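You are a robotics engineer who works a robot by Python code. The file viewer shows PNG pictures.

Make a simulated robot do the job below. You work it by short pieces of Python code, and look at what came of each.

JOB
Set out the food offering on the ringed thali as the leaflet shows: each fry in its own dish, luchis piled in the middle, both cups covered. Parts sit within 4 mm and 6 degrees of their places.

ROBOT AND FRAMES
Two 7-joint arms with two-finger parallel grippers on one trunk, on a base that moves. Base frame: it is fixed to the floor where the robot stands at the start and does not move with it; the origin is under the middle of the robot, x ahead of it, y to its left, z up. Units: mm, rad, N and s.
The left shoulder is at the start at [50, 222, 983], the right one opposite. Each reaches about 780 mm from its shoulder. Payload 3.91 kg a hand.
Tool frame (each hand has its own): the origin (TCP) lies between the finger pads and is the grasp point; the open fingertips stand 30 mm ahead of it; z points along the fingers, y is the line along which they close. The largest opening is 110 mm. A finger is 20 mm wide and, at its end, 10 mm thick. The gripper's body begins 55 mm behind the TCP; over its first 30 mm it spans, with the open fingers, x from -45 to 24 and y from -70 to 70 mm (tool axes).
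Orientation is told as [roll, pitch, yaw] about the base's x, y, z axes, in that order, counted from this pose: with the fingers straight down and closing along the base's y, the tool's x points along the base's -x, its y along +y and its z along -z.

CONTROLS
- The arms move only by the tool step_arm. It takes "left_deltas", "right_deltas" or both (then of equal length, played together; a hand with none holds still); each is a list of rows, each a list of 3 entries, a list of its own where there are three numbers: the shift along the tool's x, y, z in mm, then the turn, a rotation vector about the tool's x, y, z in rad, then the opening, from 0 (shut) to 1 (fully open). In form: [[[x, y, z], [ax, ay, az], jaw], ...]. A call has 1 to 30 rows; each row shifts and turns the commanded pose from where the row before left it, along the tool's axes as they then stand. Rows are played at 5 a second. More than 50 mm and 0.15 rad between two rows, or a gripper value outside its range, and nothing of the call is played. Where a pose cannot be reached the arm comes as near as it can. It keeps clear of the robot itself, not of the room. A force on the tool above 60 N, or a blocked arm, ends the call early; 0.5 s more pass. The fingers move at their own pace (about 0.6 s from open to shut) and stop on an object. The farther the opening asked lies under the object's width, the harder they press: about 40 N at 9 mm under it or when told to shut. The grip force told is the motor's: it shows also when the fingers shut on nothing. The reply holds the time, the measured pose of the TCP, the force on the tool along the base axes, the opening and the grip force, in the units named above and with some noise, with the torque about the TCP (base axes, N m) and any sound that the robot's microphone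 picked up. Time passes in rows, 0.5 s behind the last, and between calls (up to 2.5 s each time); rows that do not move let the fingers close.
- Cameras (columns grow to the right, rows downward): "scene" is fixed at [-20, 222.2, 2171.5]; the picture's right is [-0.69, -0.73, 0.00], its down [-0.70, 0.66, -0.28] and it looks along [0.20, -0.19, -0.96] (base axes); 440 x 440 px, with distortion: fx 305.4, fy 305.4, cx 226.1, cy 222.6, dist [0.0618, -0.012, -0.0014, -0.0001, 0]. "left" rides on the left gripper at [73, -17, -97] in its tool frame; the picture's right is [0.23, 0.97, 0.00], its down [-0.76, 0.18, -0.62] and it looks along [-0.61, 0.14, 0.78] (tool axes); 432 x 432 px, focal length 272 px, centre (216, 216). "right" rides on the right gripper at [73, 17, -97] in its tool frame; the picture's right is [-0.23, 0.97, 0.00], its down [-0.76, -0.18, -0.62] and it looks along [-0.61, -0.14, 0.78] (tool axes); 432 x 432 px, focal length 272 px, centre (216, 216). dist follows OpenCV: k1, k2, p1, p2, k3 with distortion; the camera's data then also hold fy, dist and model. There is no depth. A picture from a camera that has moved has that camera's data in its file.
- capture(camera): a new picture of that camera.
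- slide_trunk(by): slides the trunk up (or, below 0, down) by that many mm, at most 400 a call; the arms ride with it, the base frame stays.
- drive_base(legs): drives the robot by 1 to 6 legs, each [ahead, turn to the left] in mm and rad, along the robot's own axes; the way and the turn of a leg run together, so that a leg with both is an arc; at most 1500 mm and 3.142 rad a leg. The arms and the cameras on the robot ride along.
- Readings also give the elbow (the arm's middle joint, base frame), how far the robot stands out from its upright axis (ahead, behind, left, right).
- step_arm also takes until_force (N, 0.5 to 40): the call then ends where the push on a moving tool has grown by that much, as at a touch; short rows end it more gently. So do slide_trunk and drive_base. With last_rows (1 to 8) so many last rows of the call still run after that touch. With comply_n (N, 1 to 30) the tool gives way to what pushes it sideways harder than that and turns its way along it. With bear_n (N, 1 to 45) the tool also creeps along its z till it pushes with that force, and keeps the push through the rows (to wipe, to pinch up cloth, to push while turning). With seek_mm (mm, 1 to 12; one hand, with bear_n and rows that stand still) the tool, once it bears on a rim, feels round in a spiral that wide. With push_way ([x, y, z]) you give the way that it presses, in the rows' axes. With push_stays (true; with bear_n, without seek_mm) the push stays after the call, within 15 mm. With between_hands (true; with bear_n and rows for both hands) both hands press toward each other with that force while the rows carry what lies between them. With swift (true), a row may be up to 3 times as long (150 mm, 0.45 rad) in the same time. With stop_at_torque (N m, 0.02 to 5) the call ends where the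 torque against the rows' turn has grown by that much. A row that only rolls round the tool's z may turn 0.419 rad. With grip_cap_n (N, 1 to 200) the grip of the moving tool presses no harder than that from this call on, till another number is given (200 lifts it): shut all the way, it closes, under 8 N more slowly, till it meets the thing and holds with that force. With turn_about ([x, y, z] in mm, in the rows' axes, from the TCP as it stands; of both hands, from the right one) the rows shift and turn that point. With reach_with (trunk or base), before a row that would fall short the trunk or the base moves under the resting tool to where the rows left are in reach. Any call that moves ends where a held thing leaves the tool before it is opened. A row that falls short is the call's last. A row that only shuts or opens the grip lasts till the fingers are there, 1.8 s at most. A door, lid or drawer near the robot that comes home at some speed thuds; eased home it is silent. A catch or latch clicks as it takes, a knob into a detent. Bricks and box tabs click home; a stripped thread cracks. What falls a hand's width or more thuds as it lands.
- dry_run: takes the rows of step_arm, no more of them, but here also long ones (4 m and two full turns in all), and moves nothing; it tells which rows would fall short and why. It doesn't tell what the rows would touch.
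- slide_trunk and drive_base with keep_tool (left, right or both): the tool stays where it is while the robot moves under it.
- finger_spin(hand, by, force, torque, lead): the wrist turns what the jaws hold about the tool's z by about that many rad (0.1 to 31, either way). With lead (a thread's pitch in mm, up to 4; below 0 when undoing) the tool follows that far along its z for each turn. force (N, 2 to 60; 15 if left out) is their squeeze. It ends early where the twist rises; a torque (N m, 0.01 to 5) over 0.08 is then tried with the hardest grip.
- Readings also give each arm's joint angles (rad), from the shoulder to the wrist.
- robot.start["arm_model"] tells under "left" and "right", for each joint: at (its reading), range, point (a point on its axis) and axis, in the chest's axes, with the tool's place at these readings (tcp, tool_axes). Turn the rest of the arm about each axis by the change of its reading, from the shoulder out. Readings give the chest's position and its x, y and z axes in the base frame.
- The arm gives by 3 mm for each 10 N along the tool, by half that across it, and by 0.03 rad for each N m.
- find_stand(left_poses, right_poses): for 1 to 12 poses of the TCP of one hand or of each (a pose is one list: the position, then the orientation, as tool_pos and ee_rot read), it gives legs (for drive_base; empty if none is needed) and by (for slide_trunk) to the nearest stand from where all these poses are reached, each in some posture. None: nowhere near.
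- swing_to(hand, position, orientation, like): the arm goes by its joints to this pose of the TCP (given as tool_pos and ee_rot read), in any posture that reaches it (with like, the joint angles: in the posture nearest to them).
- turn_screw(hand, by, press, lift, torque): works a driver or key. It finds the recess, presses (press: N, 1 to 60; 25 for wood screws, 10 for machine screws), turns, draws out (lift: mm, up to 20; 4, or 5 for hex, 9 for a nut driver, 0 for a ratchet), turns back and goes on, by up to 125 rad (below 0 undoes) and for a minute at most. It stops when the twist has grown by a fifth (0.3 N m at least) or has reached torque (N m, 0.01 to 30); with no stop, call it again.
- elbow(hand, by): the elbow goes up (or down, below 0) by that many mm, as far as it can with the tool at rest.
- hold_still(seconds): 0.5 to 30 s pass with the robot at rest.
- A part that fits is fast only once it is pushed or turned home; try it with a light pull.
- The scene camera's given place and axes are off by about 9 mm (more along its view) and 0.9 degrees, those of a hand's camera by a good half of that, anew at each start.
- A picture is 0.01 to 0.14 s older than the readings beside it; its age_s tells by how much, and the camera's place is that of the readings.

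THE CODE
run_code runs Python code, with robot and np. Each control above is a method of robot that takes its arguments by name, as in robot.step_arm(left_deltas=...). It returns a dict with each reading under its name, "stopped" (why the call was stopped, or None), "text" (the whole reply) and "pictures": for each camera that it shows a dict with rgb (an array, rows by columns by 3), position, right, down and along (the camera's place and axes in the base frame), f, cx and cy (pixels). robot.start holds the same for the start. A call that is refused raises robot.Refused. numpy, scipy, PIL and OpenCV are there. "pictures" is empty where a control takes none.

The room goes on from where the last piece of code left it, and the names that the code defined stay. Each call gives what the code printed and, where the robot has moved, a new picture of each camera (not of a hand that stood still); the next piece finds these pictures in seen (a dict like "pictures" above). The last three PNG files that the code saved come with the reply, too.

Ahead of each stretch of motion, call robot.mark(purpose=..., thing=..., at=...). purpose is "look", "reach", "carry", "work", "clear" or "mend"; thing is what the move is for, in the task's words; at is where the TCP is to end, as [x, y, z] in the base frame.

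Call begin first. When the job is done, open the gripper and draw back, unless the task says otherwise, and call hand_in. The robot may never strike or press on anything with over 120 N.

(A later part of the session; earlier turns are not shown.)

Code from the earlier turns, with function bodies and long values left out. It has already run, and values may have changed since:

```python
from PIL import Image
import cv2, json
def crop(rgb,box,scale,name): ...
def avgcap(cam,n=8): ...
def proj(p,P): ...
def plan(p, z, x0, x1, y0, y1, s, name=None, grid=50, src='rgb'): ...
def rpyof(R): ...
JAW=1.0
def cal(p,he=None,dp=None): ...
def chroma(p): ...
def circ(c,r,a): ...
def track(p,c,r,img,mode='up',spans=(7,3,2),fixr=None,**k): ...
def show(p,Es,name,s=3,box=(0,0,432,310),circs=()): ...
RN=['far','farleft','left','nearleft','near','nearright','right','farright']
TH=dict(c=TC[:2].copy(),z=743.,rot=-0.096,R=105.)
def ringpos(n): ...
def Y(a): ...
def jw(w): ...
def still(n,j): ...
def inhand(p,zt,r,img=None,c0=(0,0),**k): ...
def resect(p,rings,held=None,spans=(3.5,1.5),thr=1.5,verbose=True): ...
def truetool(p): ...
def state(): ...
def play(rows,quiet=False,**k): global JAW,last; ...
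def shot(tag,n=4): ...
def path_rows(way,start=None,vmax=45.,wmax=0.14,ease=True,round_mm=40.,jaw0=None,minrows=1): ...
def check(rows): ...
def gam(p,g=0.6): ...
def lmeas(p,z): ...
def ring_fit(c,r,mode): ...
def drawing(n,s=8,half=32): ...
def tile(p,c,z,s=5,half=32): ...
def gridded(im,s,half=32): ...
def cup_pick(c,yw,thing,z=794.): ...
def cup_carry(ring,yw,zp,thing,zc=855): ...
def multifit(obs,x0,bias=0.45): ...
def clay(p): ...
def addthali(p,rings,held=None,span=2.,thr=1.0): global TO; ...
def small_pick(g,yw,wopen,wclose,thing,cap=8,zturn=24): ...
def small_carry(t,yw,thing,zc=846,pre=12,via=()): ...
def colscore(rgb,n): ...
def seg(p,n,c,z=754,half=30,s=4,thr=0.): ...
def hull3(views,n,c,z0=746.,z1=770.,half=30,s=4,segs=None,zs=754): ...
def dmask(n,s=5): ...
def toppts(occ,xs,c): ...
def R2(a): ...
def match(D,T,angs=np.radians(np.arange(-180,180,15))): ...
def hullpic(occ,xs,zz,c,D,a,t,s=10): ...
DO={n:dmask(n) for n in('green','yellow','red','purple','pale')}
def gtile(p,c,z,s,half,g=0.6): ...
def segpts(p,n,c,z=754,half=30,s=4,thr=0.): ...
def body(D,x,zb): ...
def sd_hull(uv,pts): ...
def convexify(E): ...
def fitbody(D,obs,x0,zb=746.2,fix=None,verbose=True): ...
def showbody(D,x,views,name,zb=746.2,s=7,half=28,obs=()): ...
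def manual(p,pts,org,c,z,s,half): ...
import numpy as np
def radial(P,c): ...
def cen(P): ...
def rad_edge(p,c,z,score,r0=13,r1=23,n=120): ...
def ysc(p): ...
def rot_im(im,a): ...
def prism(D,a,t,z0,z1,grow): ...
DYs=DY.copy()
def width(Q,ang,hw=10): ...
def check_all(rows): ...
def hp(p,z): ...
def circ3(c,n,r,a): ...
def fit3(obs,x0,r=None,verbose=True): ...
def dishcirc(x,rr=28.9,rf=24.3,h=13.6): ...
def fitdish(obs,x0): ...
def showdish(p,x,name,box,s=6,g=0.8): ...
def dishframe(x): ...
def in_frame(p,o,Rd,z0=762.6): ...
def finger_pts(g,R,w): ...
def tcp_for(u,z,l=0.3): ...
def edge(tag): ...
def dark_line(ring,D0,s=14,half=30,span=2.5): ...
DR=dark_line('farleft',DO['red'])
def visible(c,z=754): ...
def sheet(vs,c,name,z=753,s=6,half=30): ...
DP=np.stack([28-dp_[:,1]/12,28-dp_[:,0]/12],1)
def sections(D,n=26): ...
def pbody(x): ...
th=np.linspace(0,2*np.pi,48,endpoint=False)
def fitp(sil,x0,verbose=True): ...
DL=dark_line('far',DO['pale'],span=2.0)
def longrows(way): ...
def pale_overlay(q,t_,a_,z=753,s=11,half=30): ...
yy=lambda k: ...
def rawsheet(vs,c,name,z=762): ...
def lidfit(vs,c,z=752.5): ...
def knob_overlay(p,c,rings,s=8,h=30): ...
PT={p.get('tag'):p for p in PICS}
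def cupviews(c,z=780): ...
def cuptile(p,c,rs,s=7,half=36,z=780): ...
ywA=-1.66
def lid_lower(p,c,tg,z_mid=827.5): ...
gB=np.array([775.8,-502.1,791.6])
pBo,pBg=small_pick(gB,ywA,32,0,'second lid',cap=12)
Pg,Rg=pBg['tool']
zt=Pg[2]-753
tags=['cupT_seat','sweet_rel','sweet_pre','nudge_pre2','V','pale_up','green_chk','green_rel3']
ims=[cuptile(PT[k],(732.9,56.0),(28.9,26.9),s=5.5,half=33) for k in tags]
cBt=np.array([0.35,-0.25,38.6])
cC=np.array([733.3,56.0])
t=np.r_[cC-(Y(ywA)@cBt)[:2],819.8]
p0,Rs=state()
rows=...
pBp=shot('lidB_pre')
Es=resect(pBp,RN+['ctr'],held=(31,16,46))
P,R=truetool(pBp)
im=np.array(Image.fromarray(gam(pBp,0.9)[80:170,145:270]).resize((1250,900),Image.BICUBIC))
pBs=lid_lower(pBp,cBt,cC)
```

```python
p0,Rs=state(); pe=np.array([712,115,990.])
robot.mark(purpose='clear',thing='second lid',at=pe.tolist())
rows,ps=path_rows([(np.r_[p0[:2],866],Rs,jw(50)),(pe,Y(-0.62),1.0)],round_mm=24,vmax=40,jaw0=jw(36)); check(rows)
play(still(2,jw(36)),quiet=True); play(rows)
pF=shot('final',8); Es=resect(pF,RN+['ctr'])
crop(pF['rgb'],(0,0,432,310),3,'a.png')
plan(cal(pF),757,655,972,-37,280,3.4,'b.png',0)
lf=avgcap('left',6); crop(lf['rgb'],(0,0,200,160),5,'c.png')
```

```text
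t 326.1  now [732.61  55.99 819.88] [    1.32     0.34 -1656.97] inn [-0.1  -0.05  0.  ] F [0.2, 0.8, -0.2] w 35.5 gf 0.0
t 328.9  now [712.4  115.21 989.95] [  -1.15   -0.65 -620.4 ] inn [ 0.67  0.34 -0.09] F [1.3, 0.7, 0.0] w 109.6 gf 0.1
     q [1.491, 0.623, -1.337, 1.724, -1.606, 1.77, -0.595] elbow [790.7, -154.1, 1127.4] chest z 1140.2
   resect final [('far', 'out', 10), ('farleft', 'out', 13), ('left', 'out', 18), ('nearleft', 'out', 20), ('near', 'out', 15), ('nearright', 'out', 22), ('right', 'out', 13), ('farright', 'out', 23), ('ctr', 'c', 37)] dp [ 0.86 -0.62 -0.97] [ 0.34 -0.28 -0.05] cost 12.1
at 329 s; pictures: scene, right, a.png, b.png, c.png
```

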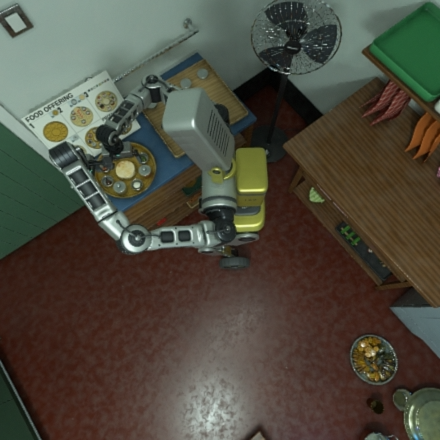

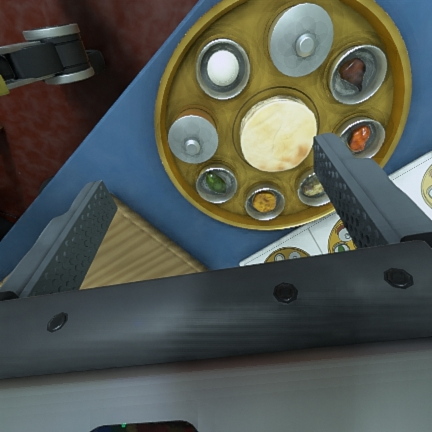

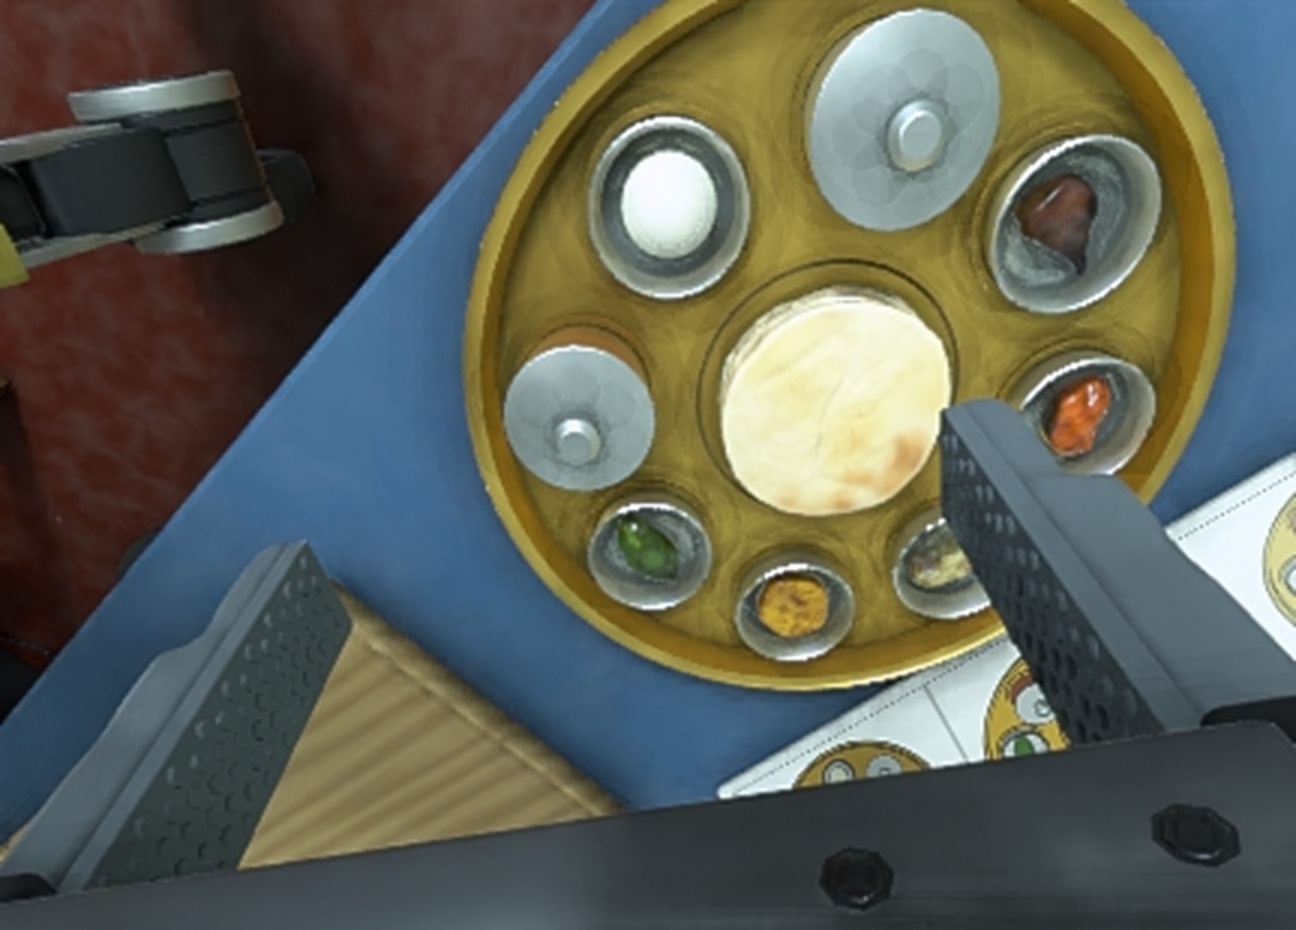

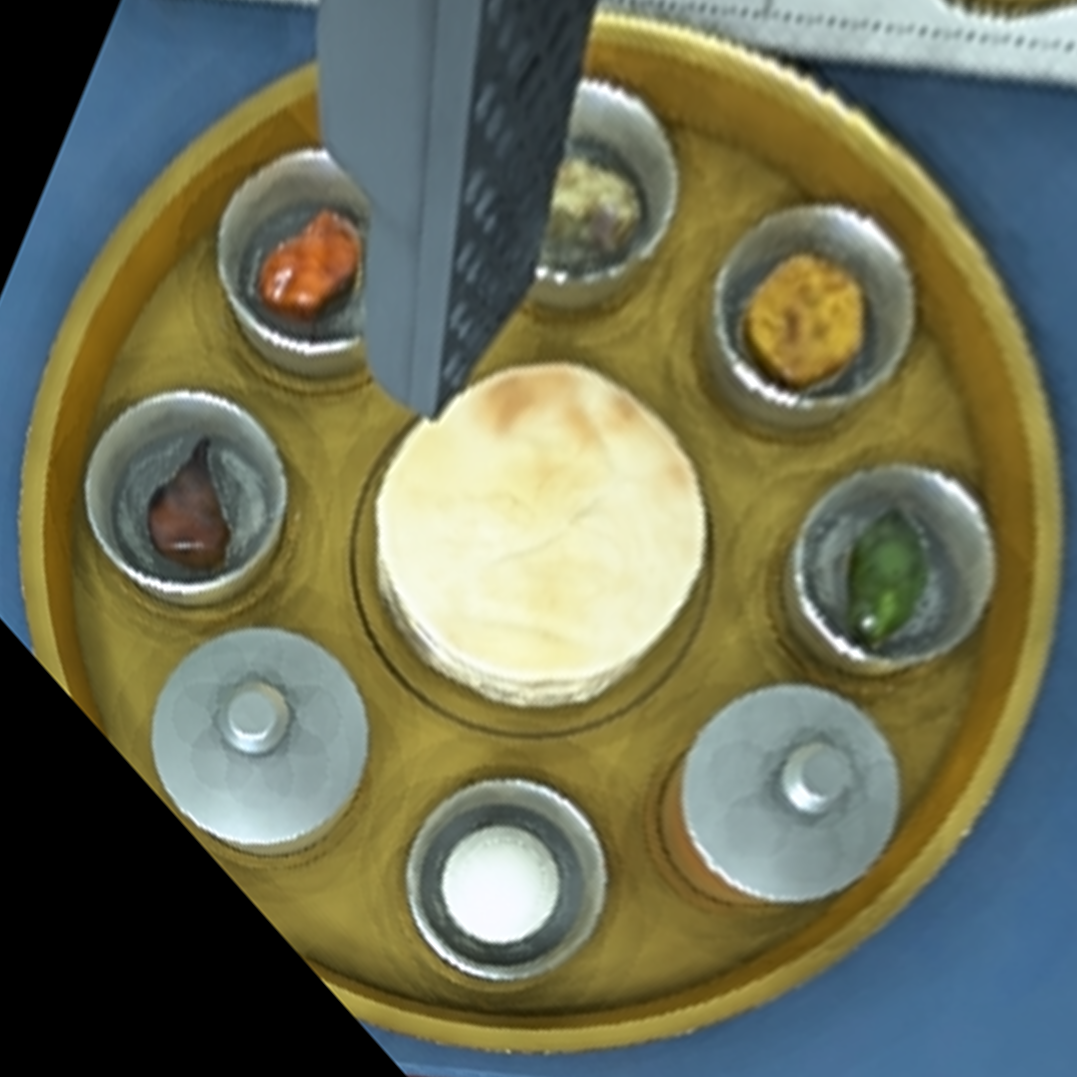

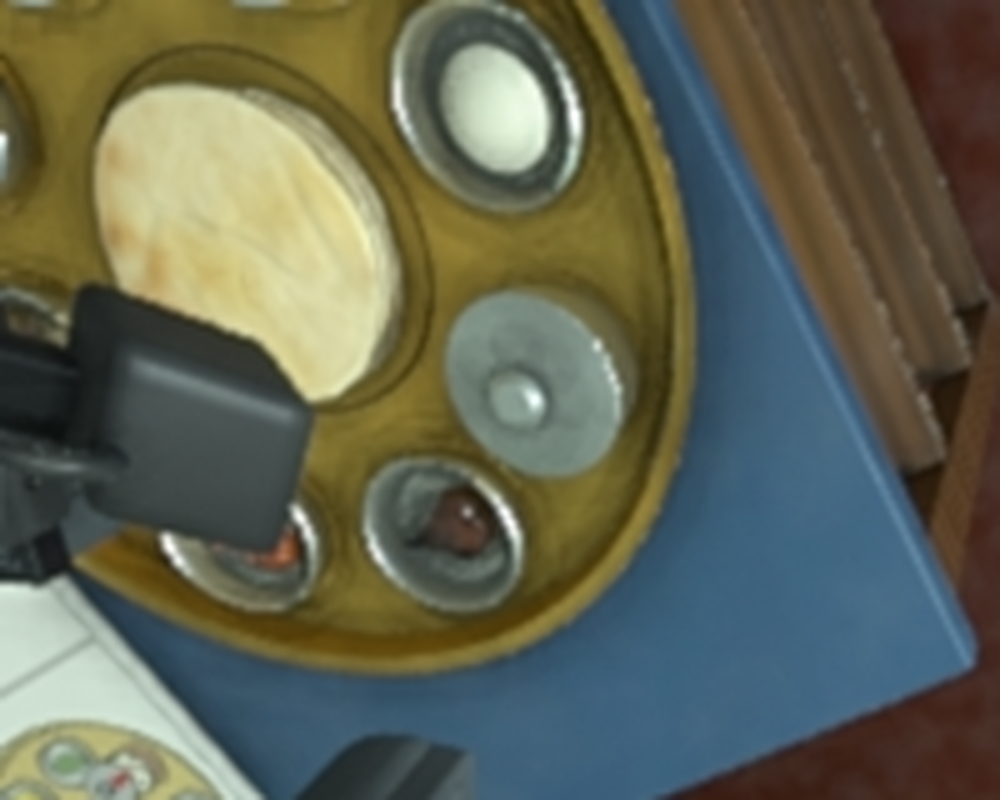

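```python
ch=chroma(pF)
for n in ['far','farright','right','near','left','farleft']:
    rp=ringpos(n); E,c,r,e=track(pF,np.r_[rp[:2],762.6],29,ch,'up',spans=(3,1.5),thr=.02); print(n,len(E),'off',np.round(c[:2]-rp[:2],1),'r %.1f'%r)
for n in ['nearleft','nearright']:
    rp=ringpos(n); E,c,r,e=track(pF,np.r_[rp[:2],781.5],30,ch,'up',spans=(3,1.5),thr=.02); print('lid',n,len(E),'off',np.round(c[:2]-rp[:2],1),'r %.1f'%r)
ims=[]
for n,D,z in (('far',DL,755.4),('farright',DYs,753),('right',DO['green'],753.5),('farleft',DR,753),('left',DP,754),('near',16*np.stack([np.cos(th),np.sin(th)],1),763)):
    rp=ringpos(n); im=np.ascontiguousarray(gtile(pF,rp[:2],z,6,34,g=0.8))
    for x,y in D: cv2.circle(im,(int((34-y)*6),int((34-x)*6)),1,(0,0,255),-1)
    ims.append(im)
Image.fromarray(np.vstack([np.hstack(ims[:3]),np.hstack(ims[3:])])).save('a.png')
im=np.ascontiguousarray(gtile(pF,TH['c'],769,6,60,g=1.6))
for a in np.linspace(0,6.283,72): cv2.circle(im,(int((60-45.5*np.sin(a))*6),int((60-45.5*np.cos(a))*6)),1,(0,0,255),-1)
Image.fromarray(im).save('b.png')
sc=avgcap('scene',6); crop(sc['rgb'],(10,30,290,230),4.5,'c.png')
```

```text
far 38 off [-1.3  1.1] r 30.5
farright 72 off [-0.5  1.1] r 29.9
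right 70 off [0.4 0.4] r 29.8
near 72 off [ 1.5 -0.5] r 29.4
left 69 off [0.6 0.4] r 29.6
farleft 19 off [ 0.9 -1.6] r 30.8
lid nearleft 62 off [ 0.4 -0.3] r 29.9
lid nearright 72 off [-0.2  0.2] r 30.2
at 329 s; pictures: a.png, b.png, c.png
```

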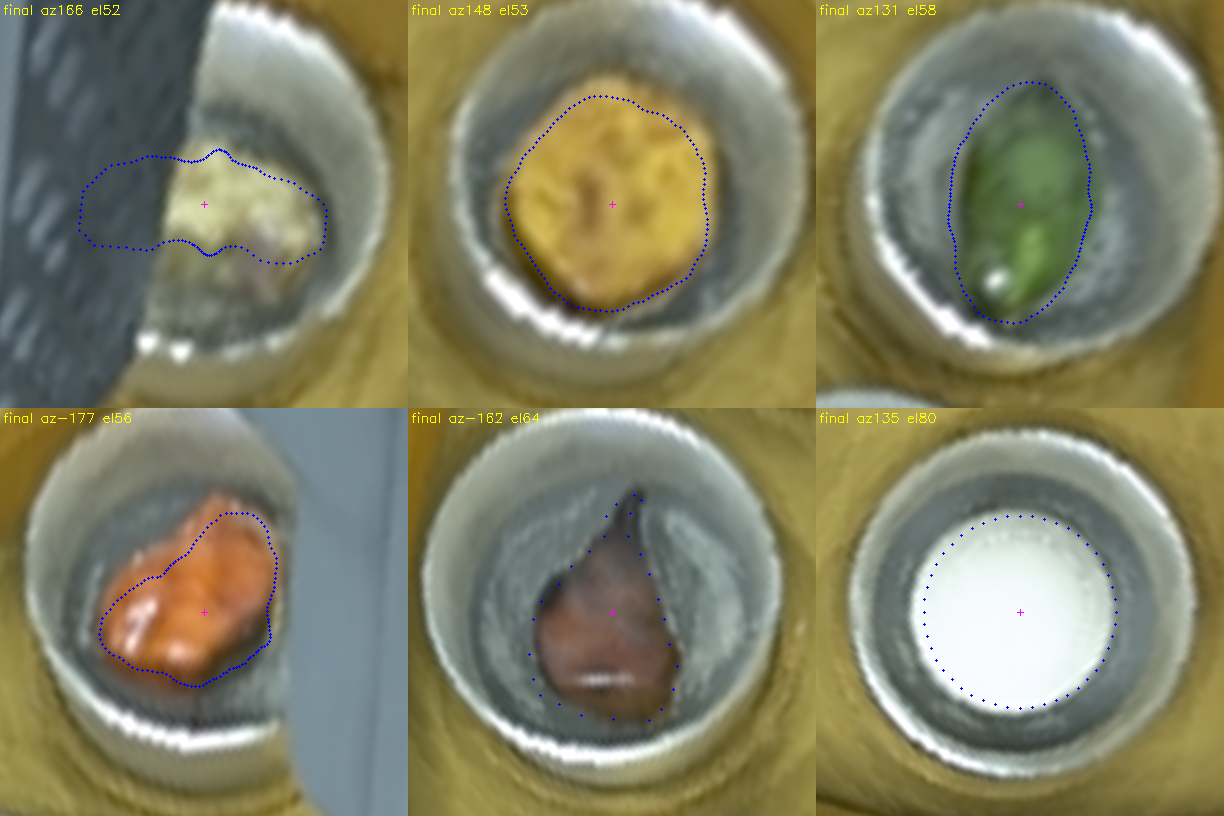

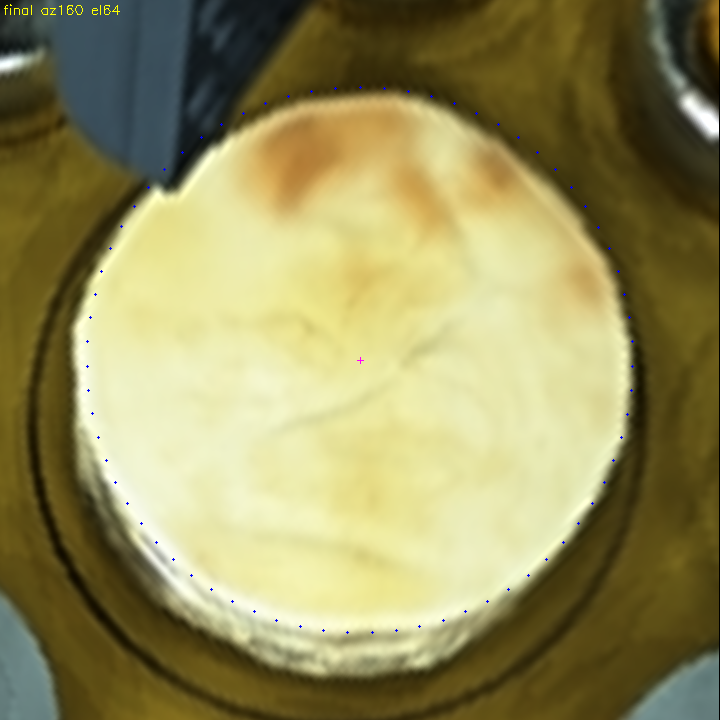

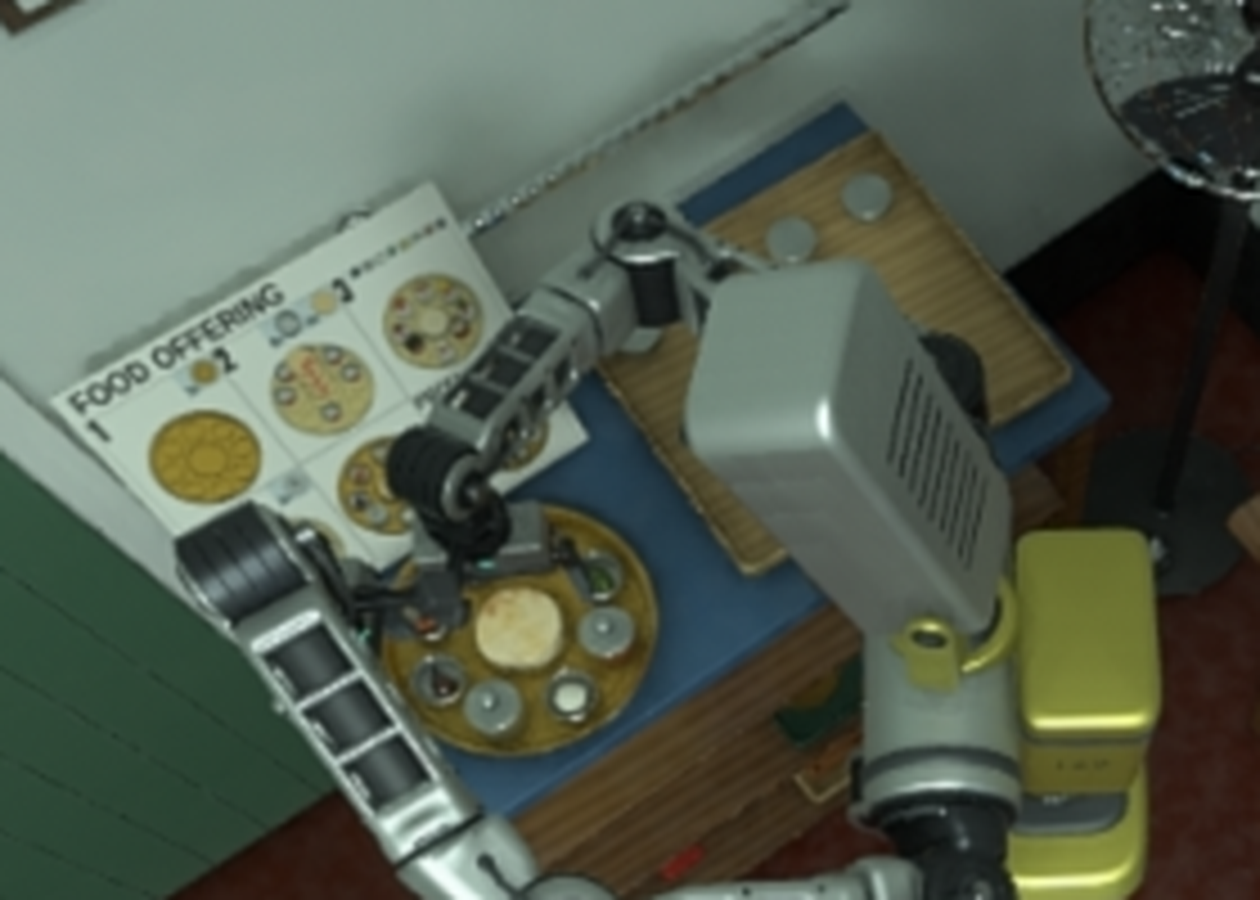

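Request:
hand_in()

```text
Handed in.
```

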